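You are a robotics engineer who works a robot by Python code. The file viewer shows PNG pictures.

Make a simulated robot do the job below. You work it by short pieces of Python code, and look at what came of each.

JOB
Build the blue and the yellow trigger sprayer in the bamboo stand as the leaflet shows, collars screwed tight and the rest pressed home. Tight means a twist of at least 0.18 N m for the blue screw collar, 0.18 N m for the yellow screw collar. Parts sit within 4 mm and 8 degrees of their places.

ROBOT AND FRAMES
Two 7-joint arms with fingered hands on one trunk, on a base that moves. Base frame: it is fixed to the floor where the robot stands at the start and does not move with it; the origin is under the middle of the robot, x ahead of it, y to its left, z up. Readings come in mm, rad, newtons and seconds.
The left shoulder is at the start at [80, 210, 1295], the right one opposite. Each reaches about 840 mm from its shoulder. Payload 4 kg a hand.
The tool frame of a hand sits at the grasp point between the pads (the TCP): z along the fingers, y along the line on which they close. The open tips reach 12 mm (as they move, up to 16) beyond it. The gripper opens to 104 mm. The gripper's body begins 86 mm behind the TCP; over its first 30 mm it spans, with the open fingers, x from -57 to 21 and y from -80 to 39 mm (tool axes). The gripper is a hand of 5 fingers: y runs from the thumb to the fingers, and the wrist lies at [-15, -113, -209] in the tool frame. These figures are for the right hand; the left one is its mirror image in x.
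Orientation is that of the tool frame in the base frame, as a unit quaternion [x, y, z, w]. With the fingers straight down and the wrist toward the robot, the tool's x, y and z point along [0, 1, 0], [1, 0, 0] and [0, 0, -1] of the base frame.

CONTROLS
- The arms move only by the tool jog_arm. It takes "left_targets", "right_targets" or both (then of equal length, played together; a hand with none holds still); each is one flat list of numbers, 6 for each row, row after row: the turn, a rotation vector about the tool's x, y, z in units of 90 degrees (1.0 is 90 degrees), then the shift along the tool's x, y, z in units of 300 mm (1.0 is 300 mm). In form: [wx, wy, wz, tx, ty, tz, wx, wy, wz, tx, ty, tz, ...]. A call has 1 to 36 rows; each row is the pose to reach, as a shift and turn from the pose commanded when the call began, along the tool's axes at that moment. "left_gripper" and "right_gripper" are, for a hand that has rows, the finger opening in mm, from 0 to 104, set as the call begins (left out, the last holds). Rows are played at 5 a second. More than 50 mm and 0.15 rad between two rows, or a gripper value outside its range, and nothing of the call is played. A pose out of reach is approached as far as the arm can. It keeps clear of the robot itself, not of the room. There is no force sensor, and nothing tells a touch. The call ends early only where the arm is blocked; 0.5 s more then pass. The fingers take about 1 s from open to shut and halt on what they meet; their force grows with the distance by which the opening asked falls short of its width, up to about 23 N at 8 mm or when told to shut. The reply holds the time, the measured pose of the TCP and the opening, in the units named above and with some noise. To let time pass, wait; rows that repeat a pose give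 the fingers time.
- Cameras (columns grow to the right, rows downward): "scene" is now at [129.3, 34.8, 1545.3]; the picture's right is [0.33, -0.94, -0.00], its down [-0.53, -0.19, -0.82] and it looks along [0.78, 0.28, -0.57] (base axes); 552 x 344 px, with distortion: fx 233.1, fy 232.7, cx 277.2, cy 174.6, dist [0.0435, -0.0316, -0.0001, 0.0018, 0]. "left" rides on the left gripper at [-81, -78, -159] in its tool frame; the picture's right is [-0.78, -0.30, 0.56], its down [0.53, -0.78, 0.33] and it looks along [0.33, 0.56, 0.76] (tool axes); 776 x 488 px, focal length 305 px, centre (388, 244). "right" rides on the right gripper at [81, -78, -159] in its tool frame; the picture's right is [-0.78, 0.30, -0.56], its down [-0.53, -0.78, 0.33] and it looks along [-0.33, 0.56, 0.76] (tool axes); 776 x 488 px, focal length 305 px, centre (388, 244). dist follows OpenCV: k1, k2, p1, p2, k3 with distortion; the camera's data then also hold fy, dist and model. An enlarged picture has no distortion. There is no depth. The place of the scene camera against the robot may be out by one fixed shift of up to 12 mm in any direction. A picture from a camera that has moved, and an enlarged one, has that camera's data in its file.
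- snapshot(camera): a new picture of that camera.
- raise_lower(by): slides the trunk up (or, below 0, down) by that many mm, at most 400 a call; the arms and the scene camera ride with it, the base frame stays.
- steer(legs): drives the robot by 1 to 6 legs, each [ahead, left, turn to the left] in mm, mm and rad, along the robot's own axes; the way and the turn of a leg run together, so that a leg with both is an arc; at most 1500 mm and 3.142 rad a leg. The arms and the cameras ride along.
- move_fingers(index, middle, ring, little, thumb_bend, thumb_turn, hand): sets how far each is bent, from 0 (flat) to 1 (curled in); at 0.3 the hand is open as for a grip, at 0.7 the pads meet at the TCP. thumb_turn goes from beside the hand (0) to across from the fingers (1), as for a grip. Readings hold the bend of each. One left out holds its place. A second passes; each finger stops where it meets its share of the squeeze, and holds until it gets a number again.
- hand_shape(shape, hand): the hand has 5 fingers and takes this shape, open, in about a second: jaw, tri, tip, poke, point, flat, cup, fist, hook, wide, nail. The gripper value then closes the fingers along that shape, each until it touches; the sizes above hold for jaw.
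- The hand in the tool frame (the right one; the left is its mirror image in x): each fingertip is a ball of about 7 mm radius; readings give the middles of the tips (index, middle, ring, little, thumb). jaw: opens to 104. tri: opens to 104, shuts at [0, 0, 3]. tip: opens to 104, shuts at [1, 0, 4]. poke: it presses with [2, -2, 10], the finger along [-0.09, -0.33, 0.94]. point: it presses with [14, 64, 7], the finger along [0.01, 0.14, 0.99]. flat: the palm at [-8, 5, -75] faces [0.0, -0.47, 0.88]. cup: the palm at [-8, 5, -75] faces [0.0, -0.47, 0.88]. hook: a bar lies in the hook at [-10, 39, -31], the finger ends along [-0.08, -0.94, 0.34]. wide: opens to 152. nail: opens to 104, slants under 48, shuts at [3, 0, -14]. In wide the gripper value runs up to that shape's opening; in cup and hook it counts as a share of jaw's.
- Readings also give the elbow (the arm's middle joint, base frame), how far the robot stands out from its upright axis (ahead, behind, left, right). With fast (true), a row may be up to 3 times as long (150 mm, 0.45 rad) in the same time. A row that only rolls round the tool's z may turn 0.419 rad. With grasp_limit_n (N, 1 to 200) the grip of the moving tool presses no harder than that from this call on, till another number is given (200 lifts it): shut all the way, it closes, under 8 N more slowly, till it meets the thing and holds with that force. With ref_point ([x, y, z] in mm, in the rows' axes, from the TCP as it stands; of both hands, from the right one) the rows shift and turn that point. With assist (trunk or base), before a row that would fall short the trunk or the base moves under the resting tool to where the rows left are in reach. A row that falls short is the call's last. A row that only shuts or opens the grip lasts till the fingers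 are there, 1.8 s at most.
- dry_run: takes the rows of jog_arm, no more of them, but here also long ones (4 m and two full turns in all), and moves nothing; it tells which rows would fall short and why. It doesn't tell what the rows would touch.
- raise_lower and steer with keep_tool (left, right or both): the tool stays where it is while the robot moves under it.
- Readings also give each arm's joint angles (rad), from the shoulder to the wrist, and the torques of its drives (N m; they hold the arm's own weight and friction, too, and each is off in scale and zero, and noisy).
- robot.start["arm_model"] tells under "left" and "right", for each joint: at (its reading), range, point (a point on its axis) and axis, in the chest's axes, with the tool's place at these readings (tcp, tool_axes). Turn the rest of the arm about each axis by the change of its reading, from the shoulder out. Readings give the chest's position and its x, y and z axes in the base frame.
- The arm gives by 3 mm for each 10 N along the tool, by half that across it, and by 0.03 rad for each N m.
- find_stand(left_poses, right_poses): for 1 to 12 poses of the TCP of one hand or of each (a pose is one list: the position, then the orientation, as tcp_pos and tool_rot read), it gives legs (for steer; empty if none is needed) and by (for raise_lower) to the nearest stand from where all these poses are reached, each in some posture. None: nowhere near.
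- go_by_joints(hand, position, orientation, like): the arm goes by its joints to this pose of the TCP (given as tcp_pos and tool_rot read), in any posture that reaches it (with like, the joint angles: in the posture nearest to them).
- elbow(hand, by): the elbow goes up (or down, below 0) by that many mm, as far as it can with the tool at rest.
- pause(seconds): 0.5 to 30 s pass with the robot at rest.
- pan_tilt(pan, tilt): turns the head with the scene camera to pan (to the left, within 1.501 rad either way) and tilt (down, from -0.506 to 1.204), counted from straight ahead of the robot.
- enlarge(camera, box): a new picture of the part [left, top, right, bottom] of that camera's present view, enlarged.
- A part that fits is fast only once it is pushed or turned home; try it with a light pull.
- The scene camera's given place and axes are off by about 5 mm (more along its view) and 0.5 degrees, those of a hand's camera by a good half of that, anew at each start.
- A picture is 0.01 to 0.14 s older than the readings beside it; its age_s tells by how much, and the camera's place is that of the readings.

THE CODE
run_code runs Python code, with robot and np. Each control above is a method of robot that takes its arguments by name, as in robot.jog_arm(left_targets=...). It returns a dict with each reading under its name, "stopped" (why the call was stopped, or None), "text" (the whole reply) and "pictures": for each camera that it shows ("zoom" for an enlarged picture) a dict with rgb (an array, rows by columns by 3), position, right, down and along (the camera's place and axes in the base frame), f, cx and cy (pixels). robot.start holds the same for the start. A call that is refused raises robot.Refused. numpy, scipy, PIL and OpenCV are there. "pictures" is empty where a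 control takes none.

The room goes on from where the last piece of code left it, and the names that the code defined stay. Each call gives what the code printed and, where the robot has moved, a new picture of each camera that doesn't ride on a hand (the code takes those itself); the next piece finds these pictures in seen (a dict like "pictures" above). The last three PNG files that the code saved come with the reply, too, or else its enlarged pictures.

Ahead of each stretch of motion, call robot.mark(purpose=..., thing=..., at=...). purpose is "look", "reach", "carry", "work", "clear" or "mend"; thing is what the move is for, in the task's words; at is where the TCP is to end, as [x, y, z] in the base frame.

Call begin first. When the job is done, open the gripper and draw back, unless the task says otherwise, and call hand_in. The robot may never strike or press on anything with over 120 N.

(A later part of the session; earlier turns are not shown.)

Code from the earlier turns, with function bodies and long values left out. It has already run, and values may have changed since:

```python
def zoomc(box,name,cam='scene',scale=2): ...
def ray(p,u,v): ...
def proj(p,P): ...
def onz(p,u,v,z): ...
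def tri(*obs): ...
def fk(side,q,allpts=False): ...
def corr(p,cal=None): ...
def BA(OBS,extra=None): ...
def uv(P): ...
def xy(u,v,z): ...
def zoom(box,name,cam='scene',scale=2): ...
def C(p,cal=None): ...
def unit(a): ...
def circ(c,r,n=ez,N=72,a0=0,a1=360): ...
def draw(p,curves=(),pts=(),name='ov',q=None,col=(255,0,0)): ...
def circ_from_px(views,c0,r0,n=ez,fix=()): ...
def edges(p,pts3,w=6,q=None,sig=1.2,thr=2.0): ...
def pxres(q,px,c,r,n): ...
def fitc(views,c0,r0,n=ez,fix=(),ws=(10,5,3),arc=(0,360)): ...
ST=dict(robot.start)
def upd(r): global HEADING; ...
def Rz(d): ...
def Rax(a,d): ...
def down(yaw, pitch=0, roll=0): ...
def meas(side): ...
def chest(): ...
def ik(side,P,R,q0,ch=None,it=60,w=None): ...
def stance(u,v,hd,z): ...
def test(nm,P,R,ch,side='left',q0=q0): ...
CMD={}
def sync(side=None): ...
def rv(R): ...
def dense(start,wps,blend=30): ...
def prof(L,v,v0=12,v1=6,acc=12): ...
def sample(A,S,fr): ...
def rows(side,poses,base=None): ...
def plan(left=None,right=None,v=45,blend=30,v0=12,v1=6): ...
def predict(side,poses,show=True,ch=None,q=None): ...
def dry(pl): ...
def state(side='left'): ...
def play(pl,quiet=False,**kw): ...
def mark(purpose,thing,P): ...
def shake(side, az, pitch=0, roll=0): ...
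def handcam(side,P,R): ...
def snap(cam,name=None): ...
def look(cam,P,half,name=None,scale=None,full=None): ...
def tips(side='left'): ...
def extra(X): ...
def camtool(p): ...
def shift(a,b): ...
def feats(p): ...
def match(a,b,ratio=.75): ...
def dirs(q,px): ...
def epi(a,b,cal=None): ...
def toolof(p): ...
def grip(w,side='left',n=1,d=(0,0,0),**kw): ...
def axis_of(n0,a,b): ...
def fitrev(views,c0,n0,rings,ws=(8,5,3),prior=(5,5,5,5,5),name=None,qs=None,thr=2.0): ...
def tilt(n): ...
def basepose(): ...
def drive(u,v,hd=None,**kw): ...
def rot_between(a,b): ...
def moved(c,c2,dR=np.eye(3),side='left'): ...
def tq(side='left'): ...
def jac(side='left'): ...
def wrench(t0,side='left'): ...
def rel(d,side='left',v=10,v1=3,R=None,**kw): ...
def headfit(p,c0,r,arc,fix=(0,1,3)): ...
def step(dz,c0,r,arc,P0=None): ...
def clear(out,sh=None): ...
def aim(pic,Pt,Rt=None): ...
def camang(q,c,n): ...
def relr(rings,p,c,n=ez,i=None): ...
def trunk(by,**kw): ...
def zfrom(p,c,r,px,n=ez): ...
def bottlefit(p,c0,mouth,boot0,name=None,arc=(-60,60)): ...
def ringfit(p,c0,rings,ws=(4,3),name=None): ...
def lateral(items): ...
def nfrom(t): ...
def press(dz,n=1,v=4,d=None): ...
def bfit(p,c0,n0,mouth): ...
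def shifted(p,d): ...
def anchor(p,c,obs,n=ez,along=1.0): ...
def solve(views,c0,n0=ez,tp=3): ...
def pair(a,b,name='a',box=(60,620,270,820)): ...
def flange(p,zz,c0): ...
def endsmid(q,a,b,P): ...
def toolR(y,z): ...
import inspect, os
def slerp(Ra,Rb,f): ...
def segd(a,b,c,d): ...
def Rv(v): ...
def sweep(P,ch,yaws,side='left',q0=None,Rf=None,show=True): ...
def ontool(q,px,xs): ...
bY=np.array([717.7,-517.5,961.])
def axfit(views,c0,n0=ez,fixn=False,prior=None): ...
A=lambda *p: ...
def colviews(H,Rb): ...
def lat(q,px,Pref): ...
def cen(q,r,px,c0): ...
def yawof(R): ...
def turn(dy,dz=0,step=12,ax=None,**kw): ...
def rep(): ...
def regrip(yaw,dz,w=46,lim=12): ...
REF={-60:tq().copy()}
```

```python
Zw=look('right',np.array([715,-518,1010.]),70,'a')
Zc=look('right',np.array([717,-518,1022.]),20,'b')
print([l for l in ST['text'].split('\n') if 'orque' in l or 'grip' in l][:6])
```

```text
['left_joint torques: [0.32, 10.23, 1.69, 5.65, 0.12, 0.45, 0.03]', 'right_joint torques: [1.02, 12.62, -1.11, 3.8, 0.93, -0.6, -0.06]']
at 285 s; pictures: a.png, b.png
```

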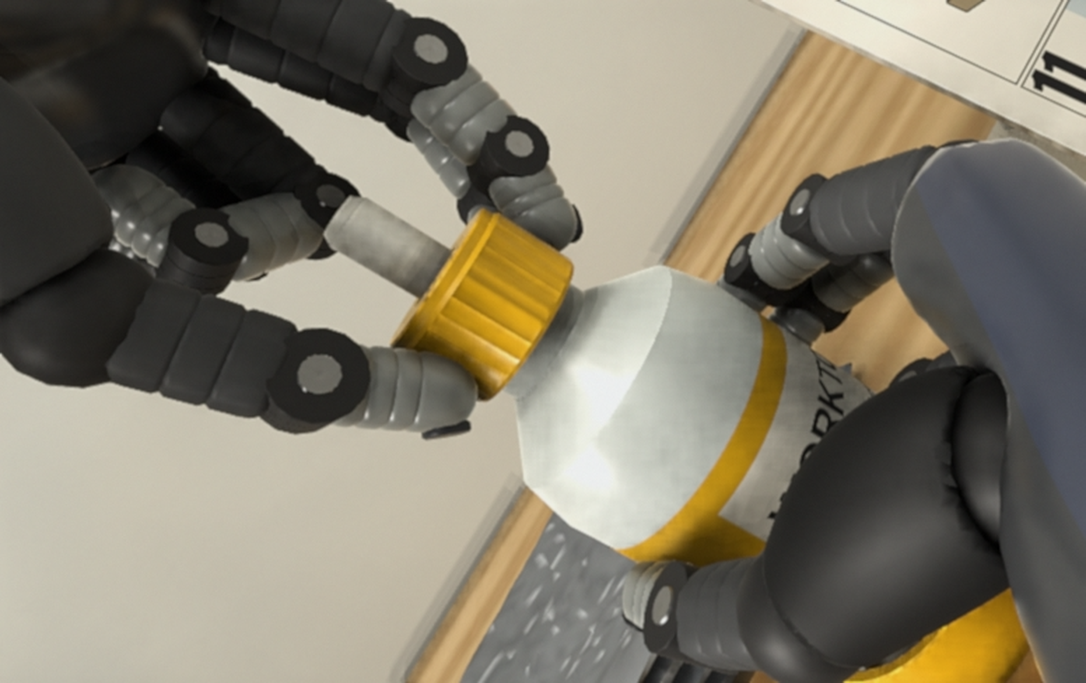

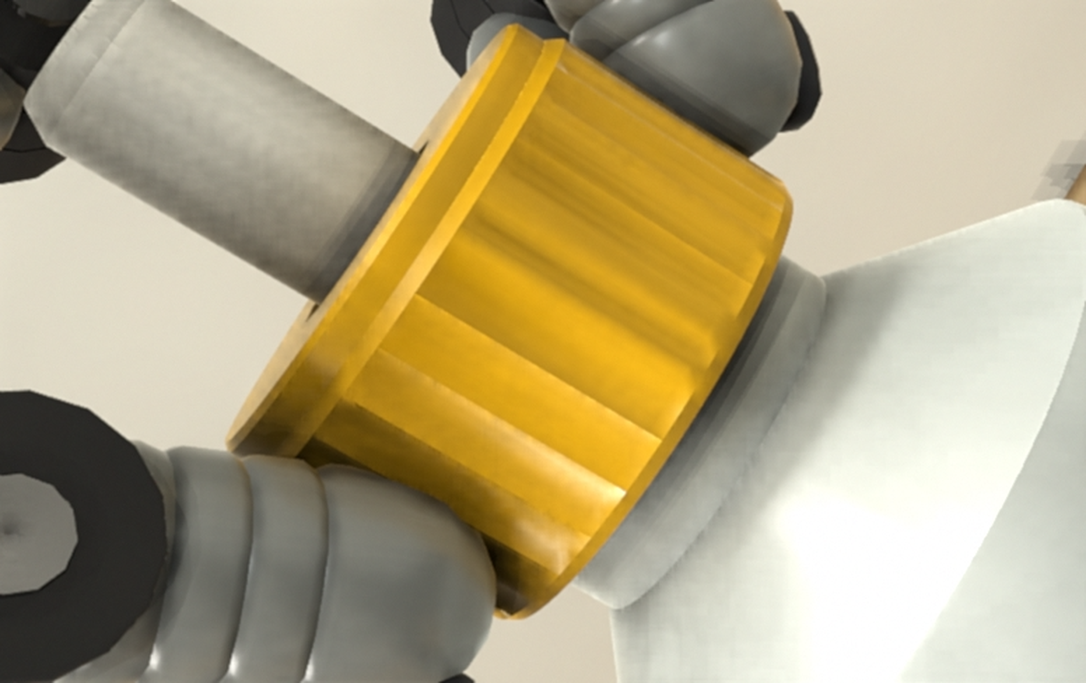

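```python
turn(-20,-0.1,step=7); rep(); print(tq())
Zc2=look('right',np.array([717,-518,1022.]),20,'b')
```

```text
yaw -80.2 (cmd -80.0) tcp [ 717.4 -517.1 1026. ] m-c [ 0.4 -4.2 -1.9] F [-4.1 -1.5  1.3] M [-3.2   0.65 -0.81] t7 0.04 | R: F [ 1.3 -2.9  0.9] M [ 0.22  1.55 -0.74]
    tips [-8.6 21.7  4.2] [ 9.7 20.2  3.5] [ -1.  -21.7   3.3] right m-c [-0.7  0.1  0.8]
[ 0.23 10.83  1.59  5.52  0.59  0.13  0.04]
at 286 s; pictures: scene, b.png
```

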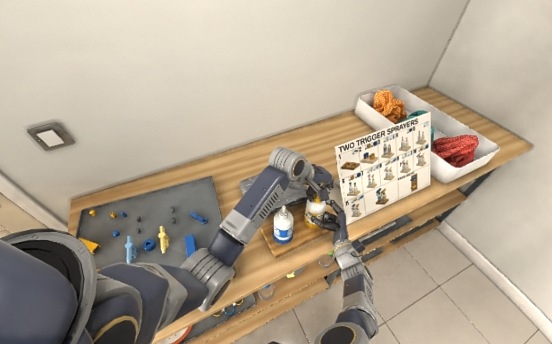

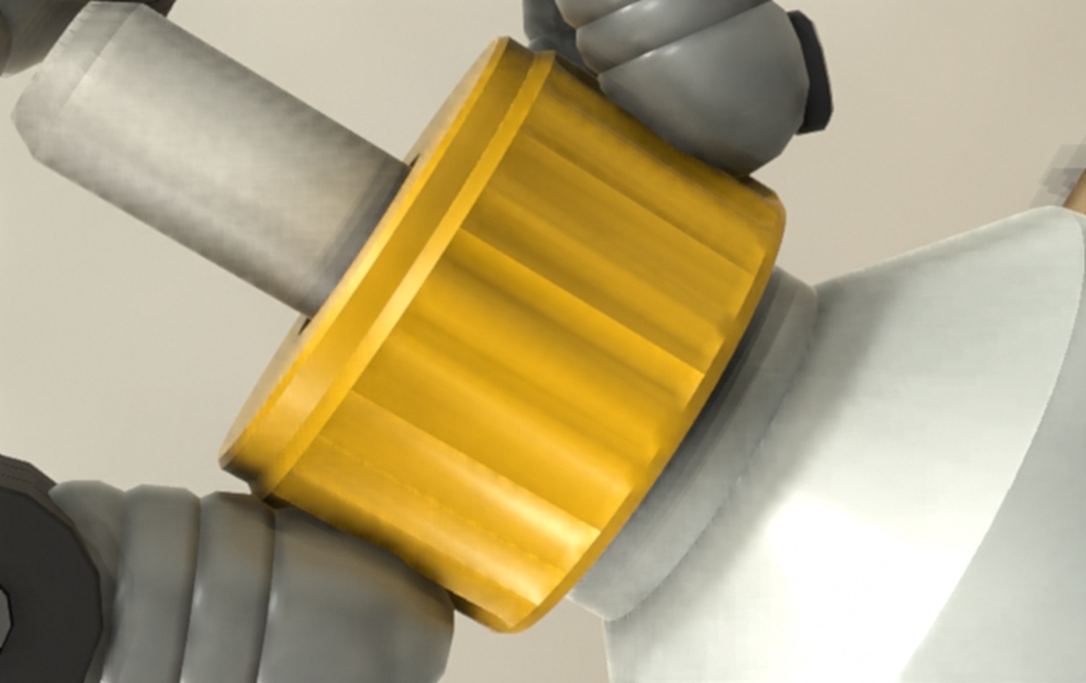

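```python
turn(-32,-0.2,step=8); rep(); print(tq())
Zc1=look('right',np.array([717,-518,1022.]),20,'a')
if tq()[6]>-0.06:
    turn(-33,-0.2,step=8); rep(); print(tq(),tq()-REF[-145])
    Zc2=look('right',np.array([717,-518,1022.]),20,'b')
```

```text
yaw -112.0 (cmd -112.0) tcp [ 718.5 -516.7 1026.5] m-c [ 0.6 -3.6 -1.2] F [-4.5 -0.3  3.1] M [-1.88  1.64 -0.67] t7 0.05 | R: F [-0.4 -3.4  1. ] M [ 0.34  2.34 -1.56]
    tips [-8.3 21.4  3.6] [ 9.7 20.2  3.5] [ -1.  -21.7   3.3] right m-c [-0.1  1.9  2.5]
[ 0.63 12.29  2.29  4.95  0.76 -0.28  0.05]
yaw -145.2 (cmd -145.0) tcp [ 718.4 -517.1 1025.3] m-c [-0.2 -3.2 -2.2] F [-3.5  0.2  5.2] M [-0.03  2.5  -0.87] t7 0.07 | R: F [-2.8 -2.9  1.3] M [ 0.25  2.37 -1.72]
    tips [-8.2 20.9  3.6] [ 9.7 20.2  3.5] [ -0.2 -22.3   3.9] right m-c [0.  1.9 2.5]
[ 1.41 14.81  2.3   4.79  0.64 -0.47  0.07] [ 0.96  1.37  0.25  0.77  0.11  0.1  -0.05]
at 289 s; pictures: scene, a.png, b.png
```

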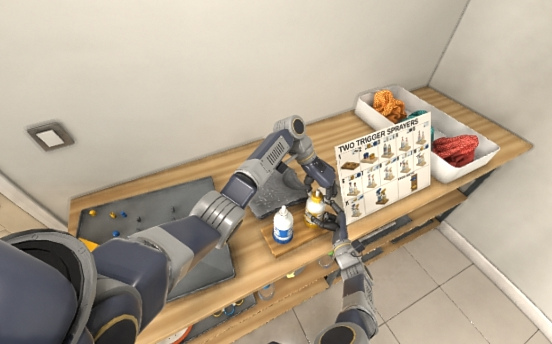

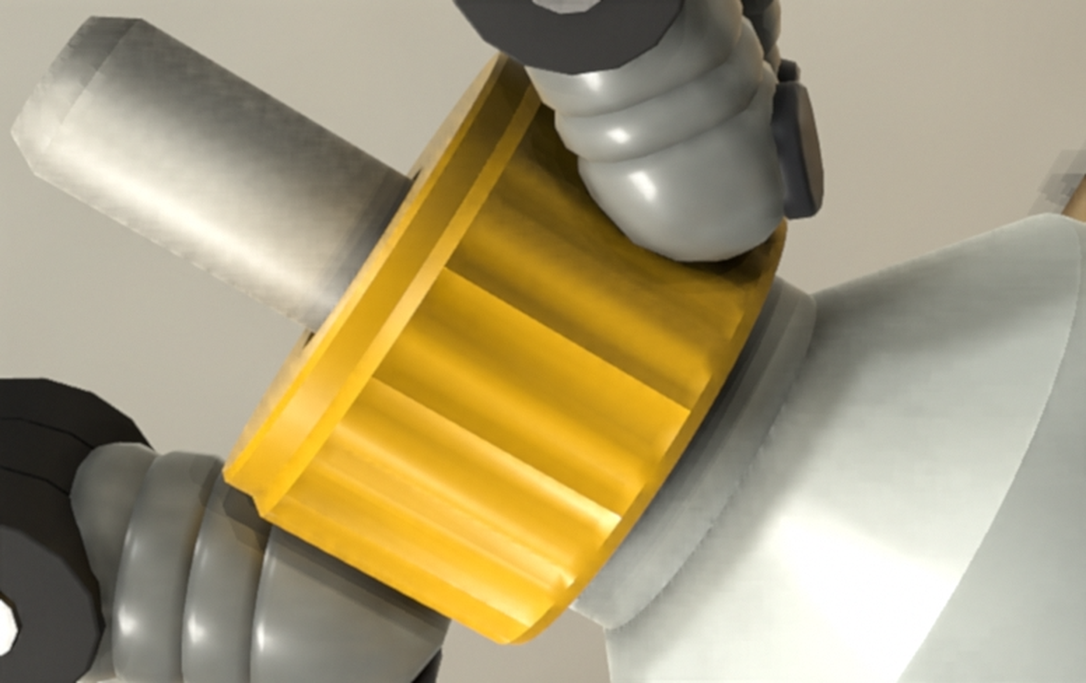

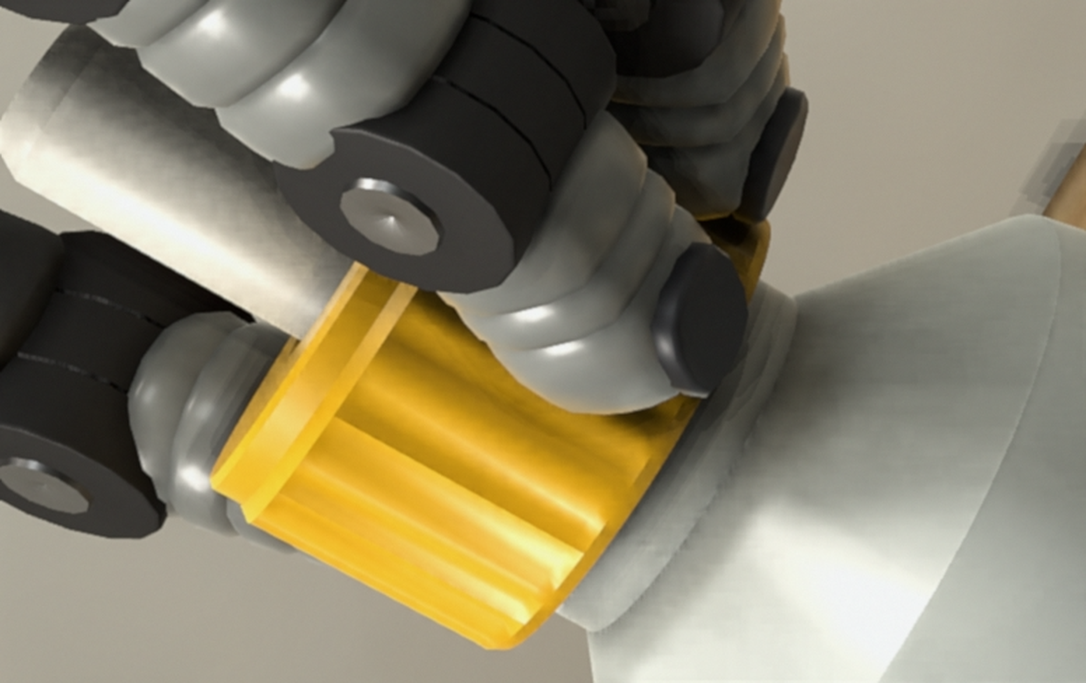

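```python
regrip(25,0.0,lim=14); rep(); print(tq()-REF[25])
for i,(dy,ref) in enumerate(((-42,0.09),(-43,0.05))):
    turn(dy,-0.4,step=9); rep(); print(tq())
    Zc1=look('right',np.array([717,-518,1022.]),20,'ab'[i])
    if tq()[6]<ref-0.1: break
```

```text
yaw 25.0 (cmd 25.0) tcp [ 715.8 -518.8 1025.1] m-c [ 0.6 -3.6 -2.4] F [-0.1  0.2  0.5] M [0.43 0.19 0.26] t7 0.11 | R: F [ 1.4 -0.8  0.9] M [ 0.1   1.16 -0.4 ]
    tips [-9.1 22.1  3.7] [ 8.6 20.2  2.4] [ -1.  -21.    2.8] right m-c [-1.9  0.4  1.9]
[-0.1   0.05  0.23  0.31 -0.1   0.12  0.  ]
yaw -17.1 (cmd -17.0) tcp [ 715.4 -515.4 1025. ] m-c [ 0.  -1.5 -2.1] F [-1.1 -1.4 -2.2] M [-2.32 -0.05 -1.46] t7 -0.09 | R: F [ 2.6 -0.9  1.2] M [-0.08 -0.29 -0.14]
    tips [-9.1 22.1  3.7] [ 8.6 20.2  2.4] [ -0.6 -21.6   4.1] right m-c [-1.5 -0.5  1.1]
[-0.25 10.47  0.84  5.06 -0.26  0.29 -0.09]
at 295 s; pictures: scene, a.png
```

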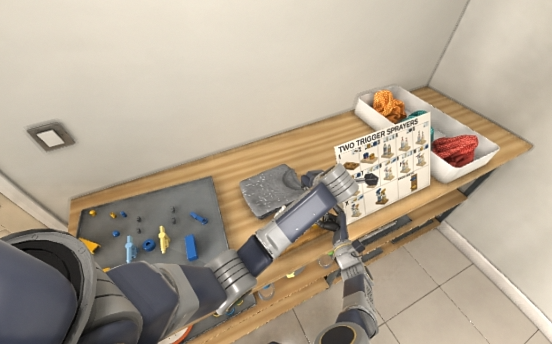

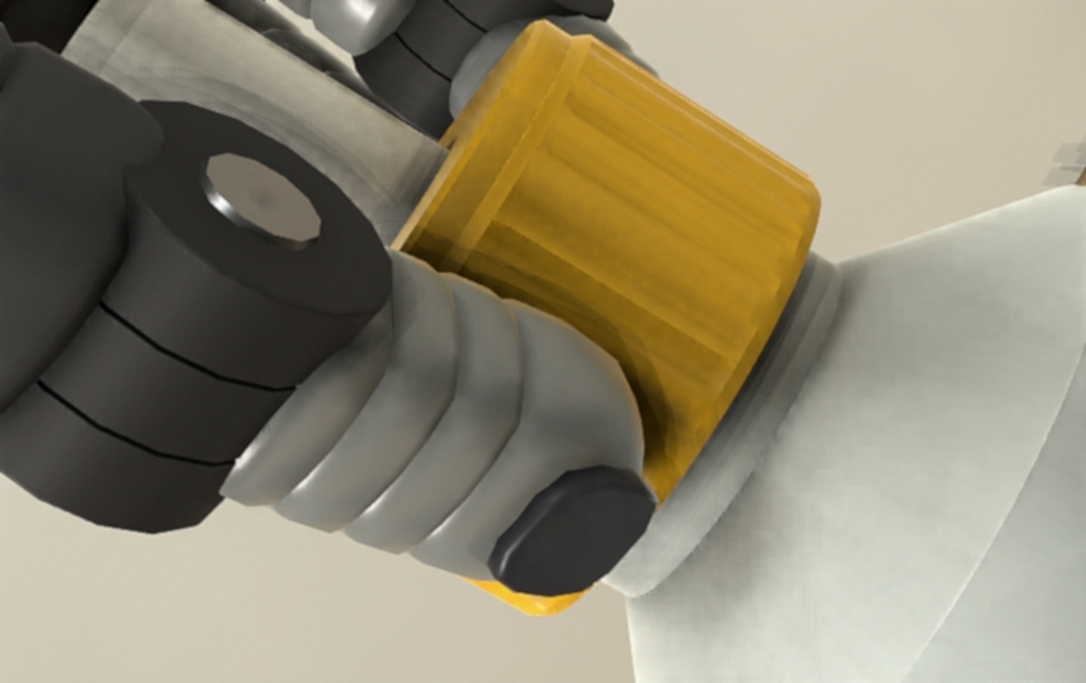

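```python
Zw0=look('right',np.array([715,-518,1000.]),55,'a')
turn(-10,0,step=4); rep(); print(tq())
Zc2=look('right',np.array([717,-518,1022.]),20,'b')
Zw=look('right',np.array([715,-518,1000.]),55,'c')
pm,Rm=meas('right'); print((Rm.T@(tips('right')-pm).T).T, tq('right'))
```

```text
yaw -26.5 (cmd -27.0) tcp [ 717.3 -516.4 1024.6] m-c [ 1.7 -2.7 -2.5] F [-1.3 -2.2 -1.8] M [-2.93 -0.2  -1.63] t7 -0.08 | R: F [ 1.1 -0.8  1.7] M [ 0.09  1.41 -1.05]
    tips [-9.1 22.1  3.7] [ 8.6 20.2  2.4] [ -2.9 -21.8   2.6] right m-c [-1.2 -0.3  1.3]
[-0.12 10.27  0.64  5.36 -0.18  0.48 -0.08]
[[  8.6  34.2   3.8]
 [ -9.1  33.9   3.9]
 [-25.   -4.3 -64.9]
 [-37.1  -4.9 -70.7]
 [ -0.2 -35.7   2.6]] [ 0.24 13.29 -1.25  3.61  0.91 -0.87 -0.14]
at 296 s; pictures: scene, a.png, b.png, c.png
```

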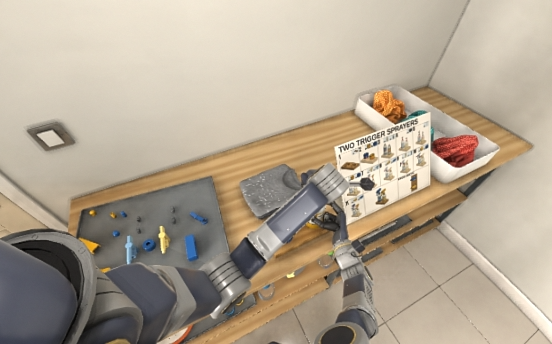

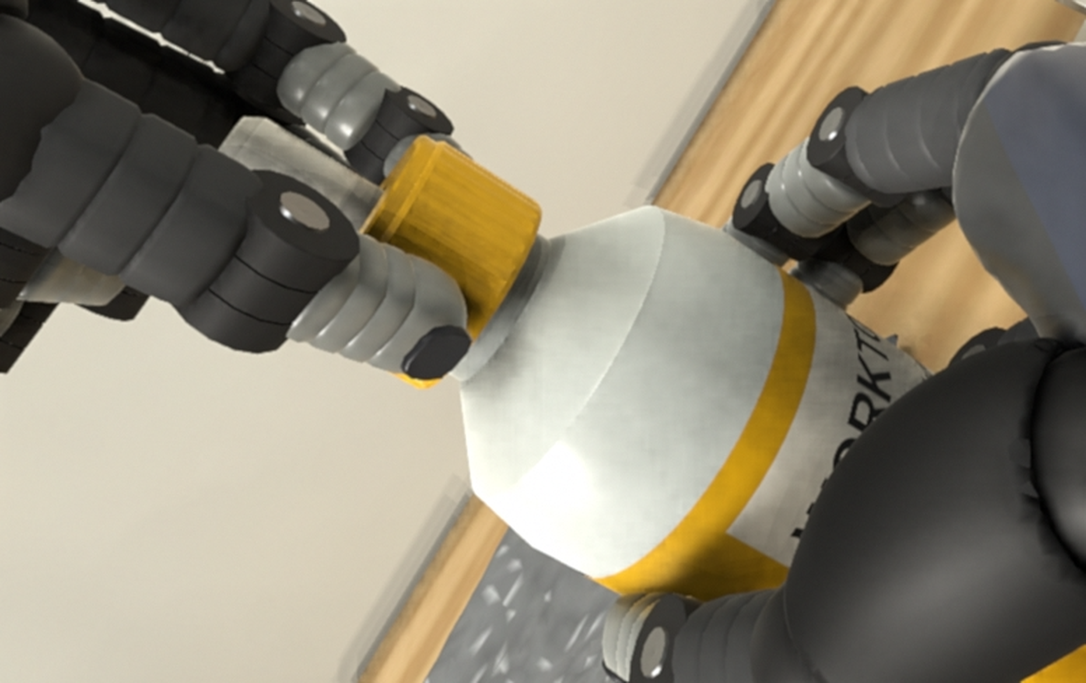

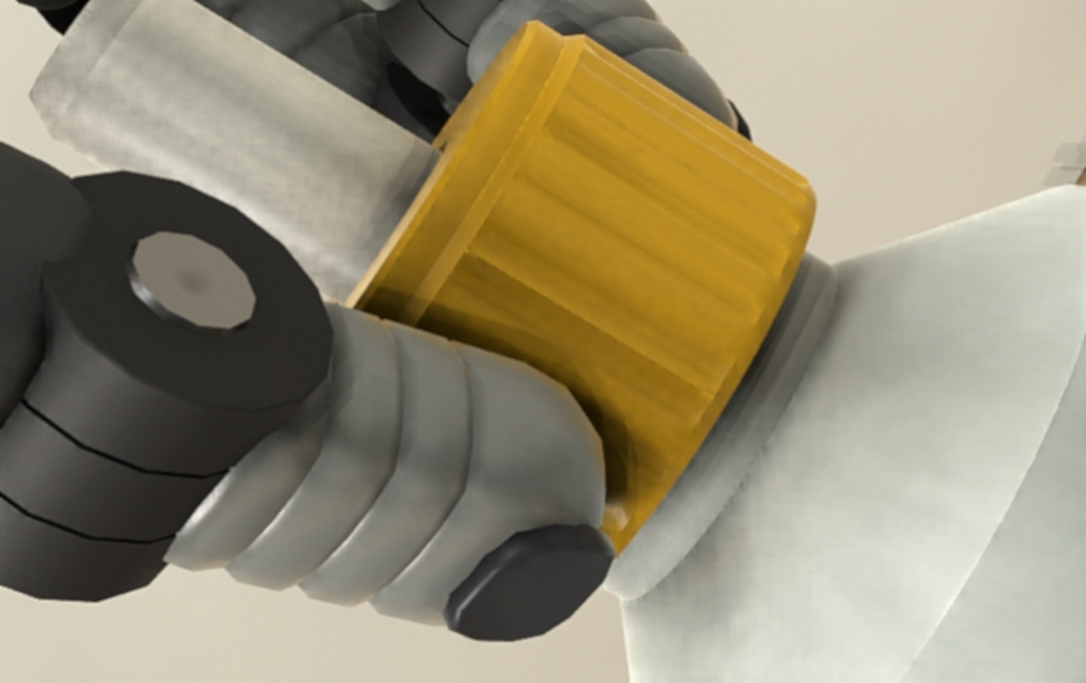

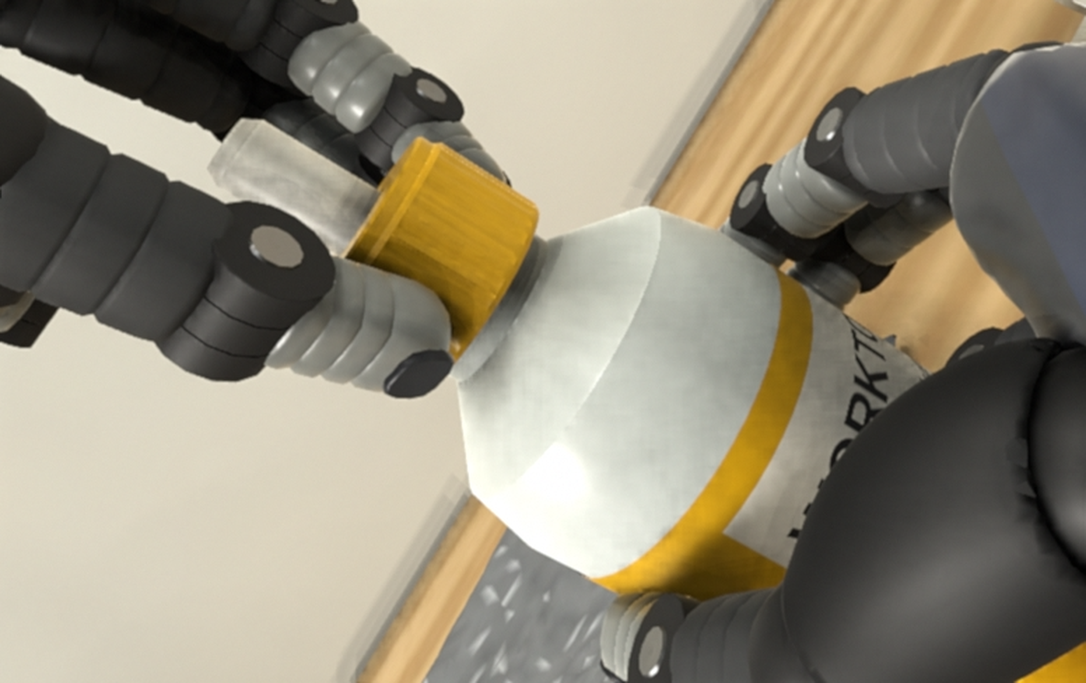

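```python
turn(-15,0,step=4); rep(); print(tq())
Zc2=look('right',np.array([717,-518,1022.]),20,'b')
pm,Rm=meas('right'); print(tq('right'))
```

```text
yaw -41.6 (cmd -42.0) tcp [ 717.6 -516.5 1024.5] m-c [ 1.7 -3.2 -2.6] F [-1.3 -3.4 -3. ] M [-2.46 -0.03 -1.26] t7 -0.07 | R: F [ 2.2 -0.4  1.6] M [-0.09 -0.43  0.68]
    tips [-9.1 22.1  3.7] [ 8.6 20.2  2.4] [ -1.8 -21.1   3. ] right m-c [-1.3 -0.4  1.2]
[-0.69 10.33  0.72  4.69 -0.02  0.5  -0.07]
[ 1.03 13.99 -1.6   3.25  0.74 -0.94 -0.12]
at 298 s; pictures: scene, b.png
```

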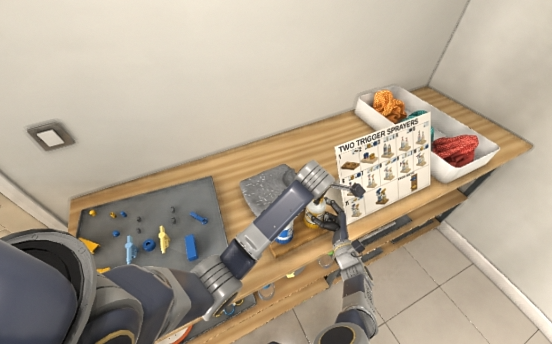

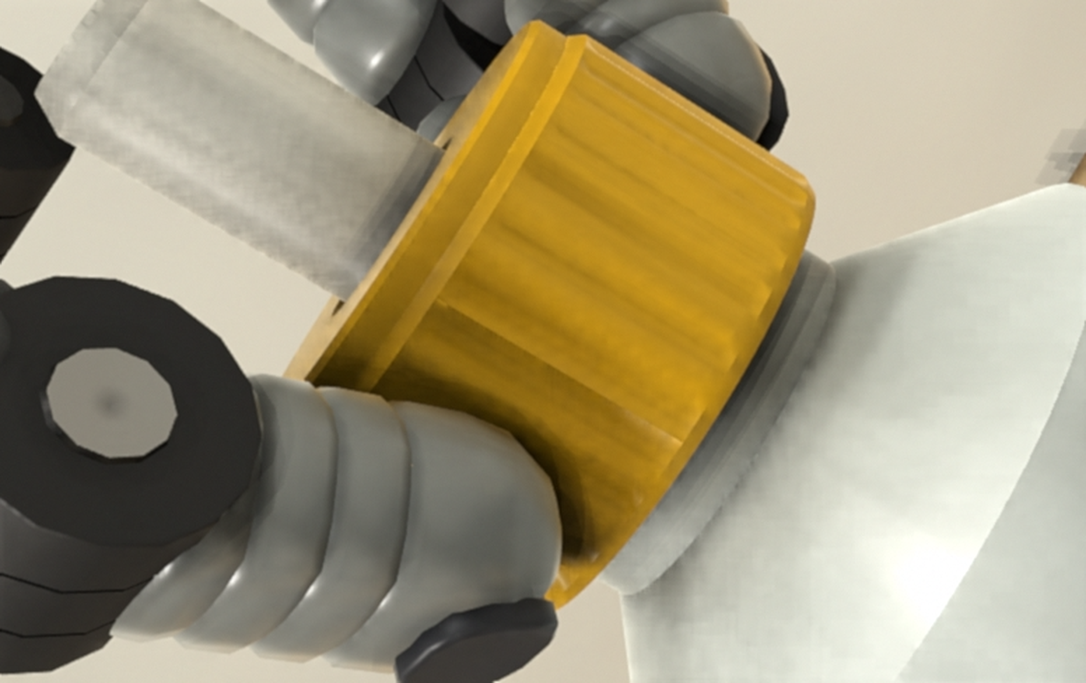

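```python
turn(-18,0,step=4.5); rep(); print(tq(),tq()-REF[-60])
def jac_w(side='left'):
    return jac
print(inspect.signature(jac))
Zc2=look('right',np.array([717,-518,1022.]),20,'b')
Zw=look('right',np.array([715,-518,1000.]),55,'c')
print(tq('right'))
```

```text
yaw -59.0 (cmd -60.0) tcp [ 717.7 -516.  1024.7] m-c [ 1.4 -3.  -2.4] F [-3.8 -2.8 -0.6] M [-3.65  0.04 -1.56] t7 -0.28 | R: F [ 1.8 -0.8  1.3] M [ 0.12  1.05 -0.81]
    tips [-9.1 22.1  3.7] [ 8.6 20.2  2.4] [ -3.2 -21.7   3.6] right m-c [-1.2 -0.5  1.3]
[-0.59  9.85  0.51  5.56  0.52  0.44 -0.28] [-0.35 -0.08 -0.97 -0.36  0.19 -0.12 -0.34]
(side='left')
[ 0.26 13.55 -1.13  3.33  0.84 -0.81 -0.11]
at 299 s; pictures: scene, b.png, c.png
```

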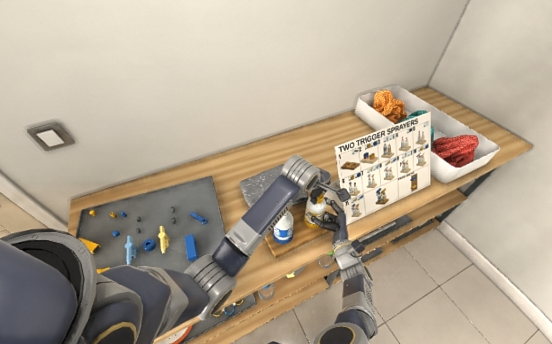

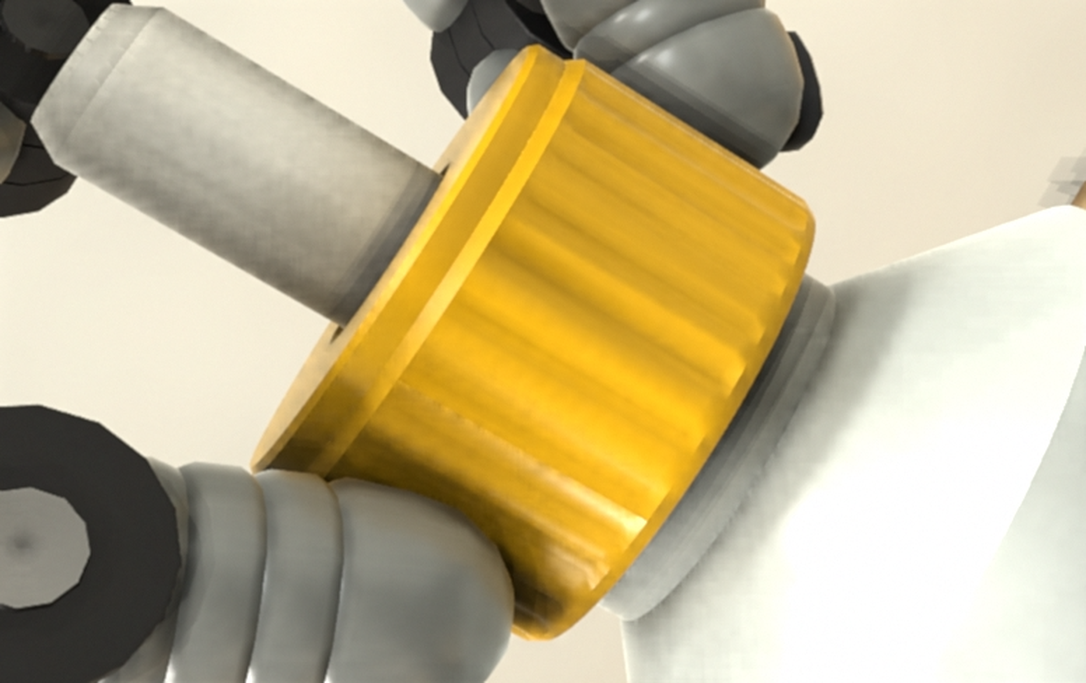

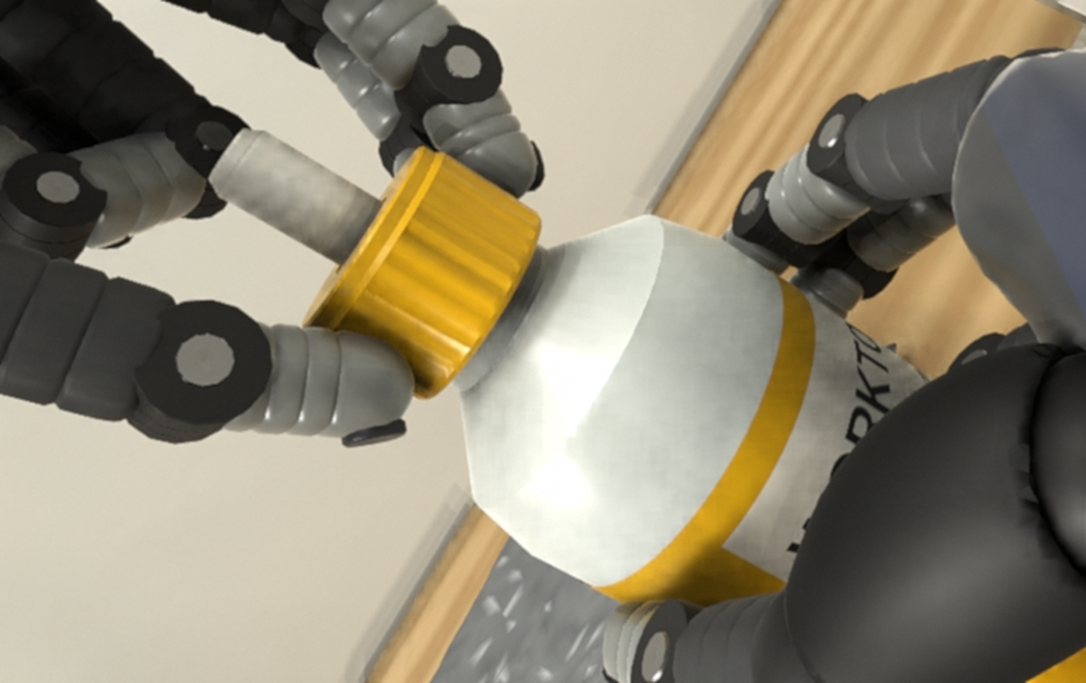

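```python
mark('clear','yellow screw collar',CMD['left'][0]+np.array([0,0,60]))
play({'left':[CMD['left']],'right':[CMD['right']]},left_gripper=50,right_gripper=86)
cB=np.array([884,26,885.])
RgB=down(-6); PgB=np.array([cB[0],cB[1],881.])-RgB@np.array([0.5,1,0])+np.array([0,3.5,1])
p,Rc=CMD['left']; pr,Rrc=CMD['right']
RrB=shake('right',10); bB=np.array([712.5,-394.5,961.])
WL=[(p+np.array([0,0,62]),Rc),(np.array([770,-380,1105.]),slerp(Rc,RgB,0.3)),(np.array([870,-50,1030.]),RgB),(PgB+np.array([0,0,80]),RgB),(PgB+np.array([0,0,42]),RgB)]
WR=[(pr-65*Rrc[:,2],Rrc),(np.array([618,-515,961.]),shake('right',16)),(np.array([625,-420,961.]),RrB),(bB-47*RrB[:,2],RrB)]
o1=predict('left',WL); o2=predict('right',WR+[(bB,RrB)]); print(clear(o1))
pl=plan(left=WL,right=WR,v=42); dry(pl)
for (a,_),(b,_) in zip(pl['left'],pl['right']): print(a.round(),b.round())
Zc2=look('right',np.array([717,-518,1022.]),30,'b')
```

```text
t 300.9 left tcp [ 717.5 -516.1 1024.2] meas-cmd [ 1.2 -3.1 -2.9] rot [ 0.16 -0.2   0.24] open 50.2 q [-0.051, 0.492, -0.354, 1.424, 0.068, -1.246, 0.157] elb [ 574. -148. 1122.] chest z 1397.2
t 300.9 right tcp [ 715.1 -520.7  960.3] meas-cmd [-2.6 -0.   1.1] rot [0.32 0.05 0.24] open 89.1 q [-0.887, 0.574, 1.662, 0.649, 1.415, -0.986, -0.99] elb [ 350. -318. 1142.] chest z 1397.2
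  0 err 0 [-0.05  0.59 -0.34  1.52  0.11 -1.43  0.15] elb [ 590. -167. 1138.] wr [ 673. -407. 1298.]
  1 err 0 [ 0.17  0.39 -0.25  1.86  0.03 -1.6   0.12] elb [ 565. -112. 1113.] wr [ 699. -291. 1314.]
  2 err 0 [ 0.73  0.11  0.2   1.89  0.13 -1.37 -0.24] elb [ 497.  -64. 1097.] wr [ 759.  -23. 1239.]
  3 err 0 [ 0.88  0.14  0.32  1.62  0.29 -1.19 -0.56] elb [ 506.  -64. 1098.] wr [ 772.   56. 1171.]
  4 err 0 [ 0.88  0.11  0.32  1.52  0.31 -1.07 -0.6 ] elb [ 499.  -64. 1097.] wr [ 772.   56. 1133.]
  0 err 0 [-0.91  0.48  1.68  0.78  1.42 -1.07 -0.86] elb [ 323. -320. 1132.] wr [ 421. -534.  944.]
  1 err 0 [-1.5   0.46  2.11  1.02  1.7  -0.97 -0.94] elb [ 282. -252. 1132.] wr [ 386. -464.  946.]
  2 err 63 [-1.5   0.52  2.11  0.7   2.01 -1.07 -1.42] elb [ 296. -240. 1143.] wr [ 425. -364.  901.]
  3 err 0 [-1.71  0.67  2.22  0.93  2.01 -0.89 -1.42] elb [ 291. -192. 1169.] wr [ 441. -327.  946.]
  4 err 0 [-1.52  0.7   2.1   0.76  2.01 -0.89 -1.55] elb [ 324. -210. 1174.] wr [ 487. -319.  946.]
(999, None)
20 rows; every row is in reach
left fingertips at the last pose, as now bent (base frame): [[903.0, 146.0, 919.0], [902.0, 162.0, 920.0], [863.0, 178.0, 979.0], [861.0, 189.0, 985.0], [838.0, 152.0, 920.0]]
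right fingertips at the last pose, as now bent (base frame): [[737.0, -347.0, 971.0], [736.0, -348.0, 954.0], [661.0, -312.0, 937.0], [655.0, -313.0, 926.0], [703.0, -252.0, 961.0]]
[ 716. -513. 1039.] [ 714. -522.  959.]
[ 716. -513. 1060.] [ 707. -525.  959.]
[ 721. -502. 1086.] [ 698. -530.  959.]
[ 735. -466. 1095.] [ 685. -536.  959.]
[ 751. -428. 1099.] [ 671. -540.  959.]
[ 766. -389. 1103.] [ 656. -540.  960.]
[ 779. -350. 1098.] [ 643. -534.  960.]
[ 791. -311. 1089.] [ 632. -525.  960.]
[ 803. -272. 1080.] [ 624. -512.  961.]
[ 815. -233. 1072.] [ 621. -498.  961.]
[ 826. -194. 1063.] [ 620. -484.  961.]
[ 838. -155. 1054.] [ 621. -469.  961.]
[ 850. -116. 1045.] [ 622. -454.  961.]
[ 862.  -77. 1036.] [ 624. -440.  961.]
[ 871.  -40. 1020.] [ 630. -427.  961.]
[877.  -8. 994.] [ 640. -416.  961.]
[881.  16. 971.] [ 650. -410.  961.]
[883.  28. 948.] [ 658. -406.  961.]
[883.  29. 931.] [ 664. -404.  961.]
[883.  29. 924.] [ 666. -403.  961.]
at 301 s; pictures: scene, b.png
```

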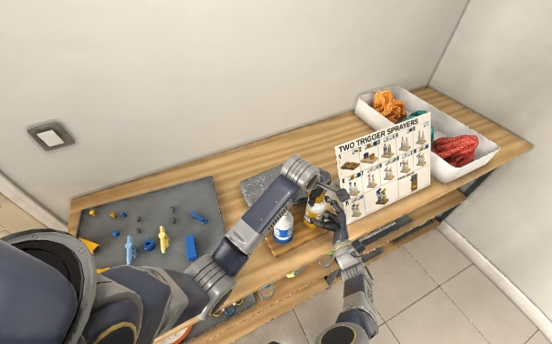

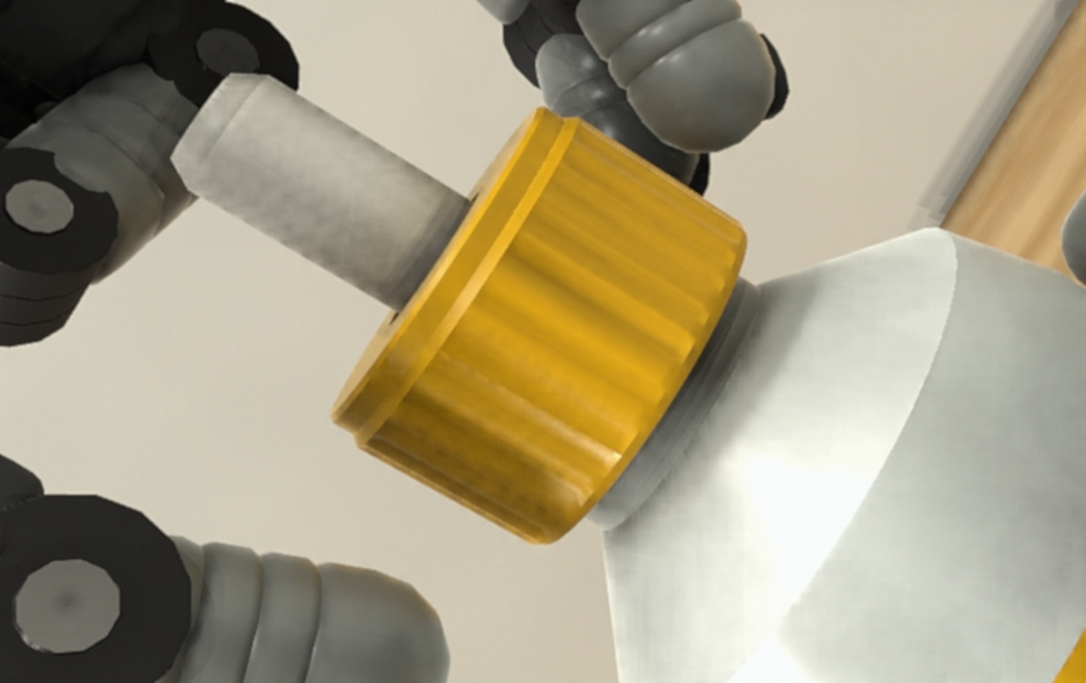

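```python
RrB=shake('right',21)
WR=[(pr-70*Rrc[:,2],Rrc),(np.array([615,-520,961.]),shake('right',24)),(np.array([622,-440,961.]),RrB),(bB-47*RrB[:,2],RrB)]
o2=predict('right',WR+[(bB,RrB)])
pl=plan(left=WL,right=WR,v=42); dry(pl)
# clearance of the right fingers to both bottles along the path
w=999
for p_,r_ in pl['right']:
    for t in ((0,58,8),(0,62,-15),(0,60,-40),(0,-55,8),(0,-62,-20),(0,-48,8),(0,48,8)):
        X=p_+r_@np.array(t,float)
        w=min(w,np.hypot(*(X[:2]-bY[:2]))-31,np.hypot(*(X[:2]-bB[:2]))-31)
print(w)
assert w>8
mark('reach','blue screw collar',PgB)
play(pl,right_gripper=84,left_gripper=48)
Zl=look('left',cB,45,'a')
Zr=look('right',np.array([712,-394,990.]),110,'b')
```

```text
0 err 0 [-0.91  0.47  1.68  0.79  1.42 -1.08 -0.85] elb [ 321. -320. 1131.] wr [ 417. -536.  944.]
  1 err 0 [-1.33  0.39  1.96  0.98  1.56 -1.07 -0.81] elb [ 282. -278. 1123.] wr [ 378. -501.  946.]
  2 err 0 [-1.72  0.54  2.29  1.07  1.67 -1.01 -0.99] elb [ 273. -216. 1147.] wr [ 386. -409.  946.]
  3 err 0 [-1.61  0.6   2.17  0.96  1.69 -0.95 -1.13] elb [ 296. -214. 1156.] wr [ 433. -380.  946.]
  4 err 0 [-1.46  0.65  2.06  0.81  1.7  -0.91 -1.26] elb [ 324. -225. 1164.] wr [ 477. -364.  946.]
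20 rows; every row is in reach
left fingertips at the last pose, as now bent (base frame): [[903.0, 146.0, 919.0], [902.0, 162.0, 920.0], [863.0, 178.0, 979.0], [861.0, 189.0, 985.0], [838.0, 152.0, 920.0]]
right fingertips at the last pose, as now bent (base frame): [[749.0, -351.0, 971.0], [748.0, -351.0, 954.0], [668.0, -331.0, 937.0], [662.0, -333.0, 926.0], [698.0, -264.0, 961.0]]
14.216975085728912
t 305.7 left tcp [885.1  28.3 923.7] meas-cmd [ 2.1 -0.8 -0.3] rot [ 0.14 -0.18  0.13] open 47.8 q [0.829, 0.106, 0.363, 1.524, 0.305, -1.065, -0.593] elb [ 495.  -66. 1096.] chest z 1397.6
t 305.7 right tcp [ 667.2 -410.3  962.3] meas-cmd [-1.5  1.   1.3] rot [-0.11  0.23 -0.23] open 83.1 q [-1.534, 0.681, 2.283, 0.972, 1.518, -1.042, -1.124] elb [ 320. -207. 1171.] chest z 1397.6
at 306 s; pictures: scene, a.png, b.png
```

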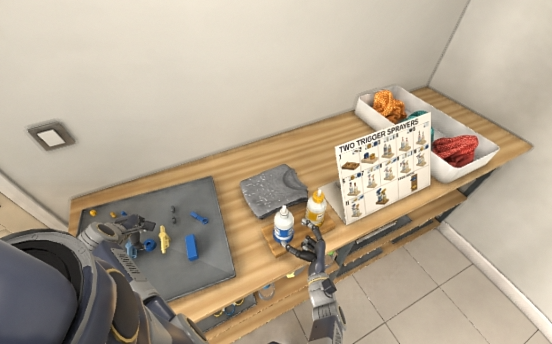

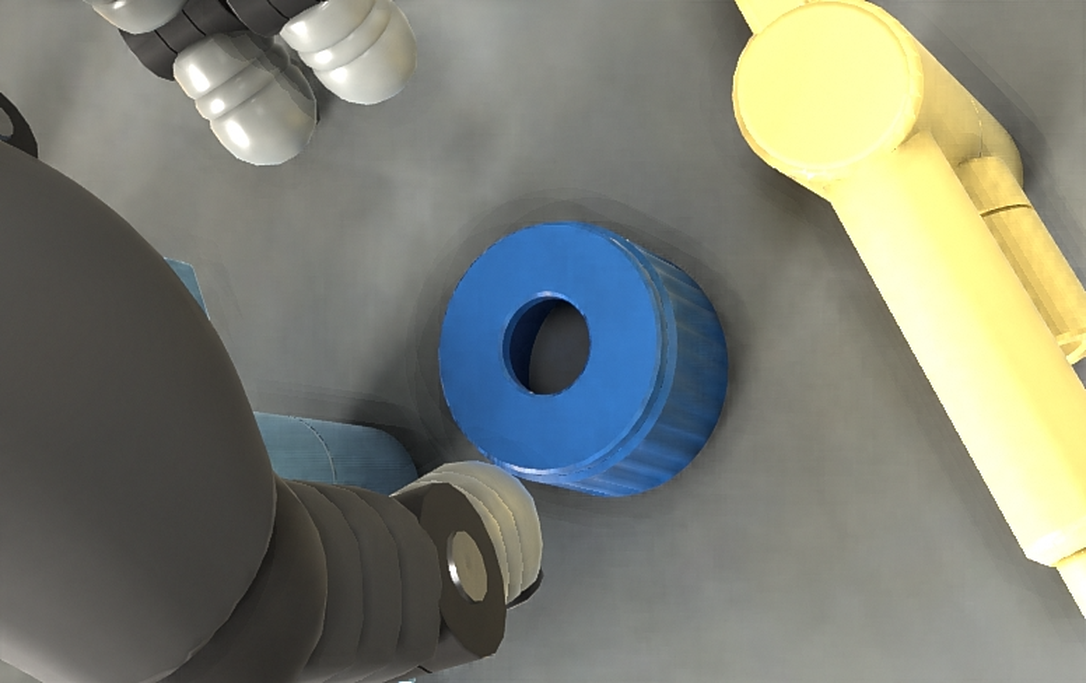

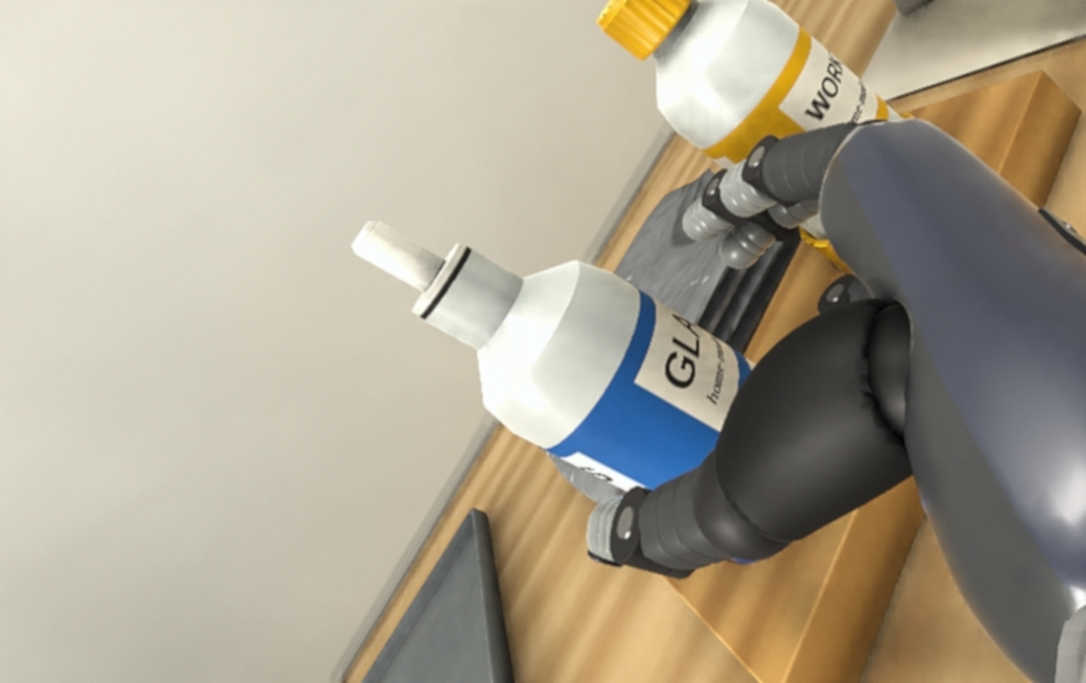

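```python
ql,qr=C(Zl),C(Zr)
def circz(q,pts,z):
    A_=np.array([onz(q,*p,z) for p in pts]); M=np.c_[2*A_[:,:2],np.ones(len(A_))]; s=np.linalg.lstsq(M,(A_[:,:2]**2).sum(1),rcond=None)[0]
    return np.array([s[0],s[1],z]),np.sqrt(s[2]+s[0]**2+s[1]**2)
for z in (883.5,885.5):
    print(circz(ql,[(440,355),(468,272),(560,223),(625,250),(657,335),(630,420),(545,469),(470,440)],z),circz(ql,[(503,345),(550,292),(591,340),(540,395)],z))
print('yellow stem',circz(ql,[(740,90),(770,25),(835,0),(890,30),(908,85),(880,145),(818,169),(762,145)],914))
print('yellow barrel end',onz(ql,1050,545,913),onz(ql,880,170,913))
Pref=np.array([712.5,-394.5,1000.])
for nm,px in (('flange',(436,279)),('neckbase',(501,313)),('band',((641+551)/2,(292+449)/2))): print(nm,lat(qr,px,Pref))
print(np.hypot(641-551,292-449), np.linalg.norm(proj(qr,np.array([712.5,-394.5+31,968]))-proj(qr,np.array([712.5,-394.5-31,968]))))
print(toolof(Zl)[0],toolof(Zr)[0])
```

```text
(array([884.55,  26.26, 883.5 ]), np.float64(16.640842713048983)) (array([884.39,  26.01, 883.5 ]), np.float64(6.851072888825093))
(array([883.67,  25.54, 885.5 ]), np.float64(16.47305386637782)) (array([883.52,  25.3 , 885.5 ]), np.float64(6.78199383796091))
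yellow stem (array([877.13, -27.43, 914.  ]), np.float64(9.529688454060572))
yellow barrel end [826.21 -19.49 913.  ] [865.61 -26.98 913.  ]
flange (array([0., 1., 0.]), np.float64(-0.05024280220906356), np.float64(1029.7977307296214))
neckbase (array([0., 1., 0.]), np.float64(-0.8666368132593308), np.float64(1006.869390836674))
band (array([0., 1., 0.]), np.float64(0.10147295158935694), np.float64(968.6014723883557))
180.96684779262748 184.67387857717162
[884.89  28.58 923.66] [ 667.43 -409.62  960.64]
at 306 s; pictures: none, as the robot has not moved
```

```python
cB=np.array([884.3,26.0,884.5])
P,R=aim(Zl,np.array([cB[0],cB[1],881.5])-RgB@np.array([0.3,1.0,0]),RgB); print(P-CMD['left'][0])
bB=np.array([713.5,-394.5,961.])
Pr,Rr=aim(Zr,bB-RrB@np.array([0,0.5,2.5]),RrB); print(Pr-CMD['right'][0])
play(plan(left=[(P+np.array([0,0,24]),R),(P,R)],right=[(Pr,Rr)],v=13,blend=8,v1=4),right_gripper=76)
grip(0,side='right',n=1,grasp_limit_n=16)
grip(0,n=1,grasp_limit_n=13)
pm,Rm=meas('left'); print((Rm.T@(tips()-pm).T).T)
Zl=look('left',cB,45,'a')
Zr=look('right',np.array([712,-394,1000.]),70,'b')
```

```text
[ -1.62  -2.77 -42.16]
[43.56 14.69  0.36]
t 307.6 left tcp [883.9  23.3 882.1] meas-cmd [ 2.6 -3.   0.3] rot [ 0.07 -0.09  0.13] open 47.8 q [0.819, 0.087, 0.36, 1.403, 0.333, -0.927, -0.63] elb [ 491.  -65. 1095.] chest z 1397.6
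t 307.6 right tcp [ 711.3 -396.1  961.3] meas-cmd [-0.9  0.5 -0.1] rot [-0.11  0.23 -0.23] open 75.2 q [-1.415, 0.721, 2.201, 0.833, 1.513, -0.993, -1.243] elb [ 343. -223. 1181.] chest z 1397.6
t 308.9 right tcp [ 711.1 -396.3  961.4] meas-cmd [-1.   0.3  0. ] rot [-0.17  0.06 -0.3 ] open 59.8 q [-1.415, 0.721, 2.201, 0.834, 1.513, -0.993, -1.243] elb [ 343. -223. 1181.] chest z 1397.6
t 310.2 left tcp [883.8  23.3 882. ] meas-cmd [ 2.5 -3.1  0.2] rot [-0.02 -0.16  0.13] open 29.5 q [0.819, 0.087, 0.36, 1.403, 0.333, -0.927, -0.63] elb [ 491.  -65. 1095.] chest z 1397.6
[[ -9.1  20.4   3.8]
 [  7.8  22.    3.5]
 [ 25.2  -8.  -57.1]
 [ 36.4  -8.2 -63.5]
 [ -0.1 -22.6   3.1]]
at 310 s; pictures: scene, a.png, b.png
```

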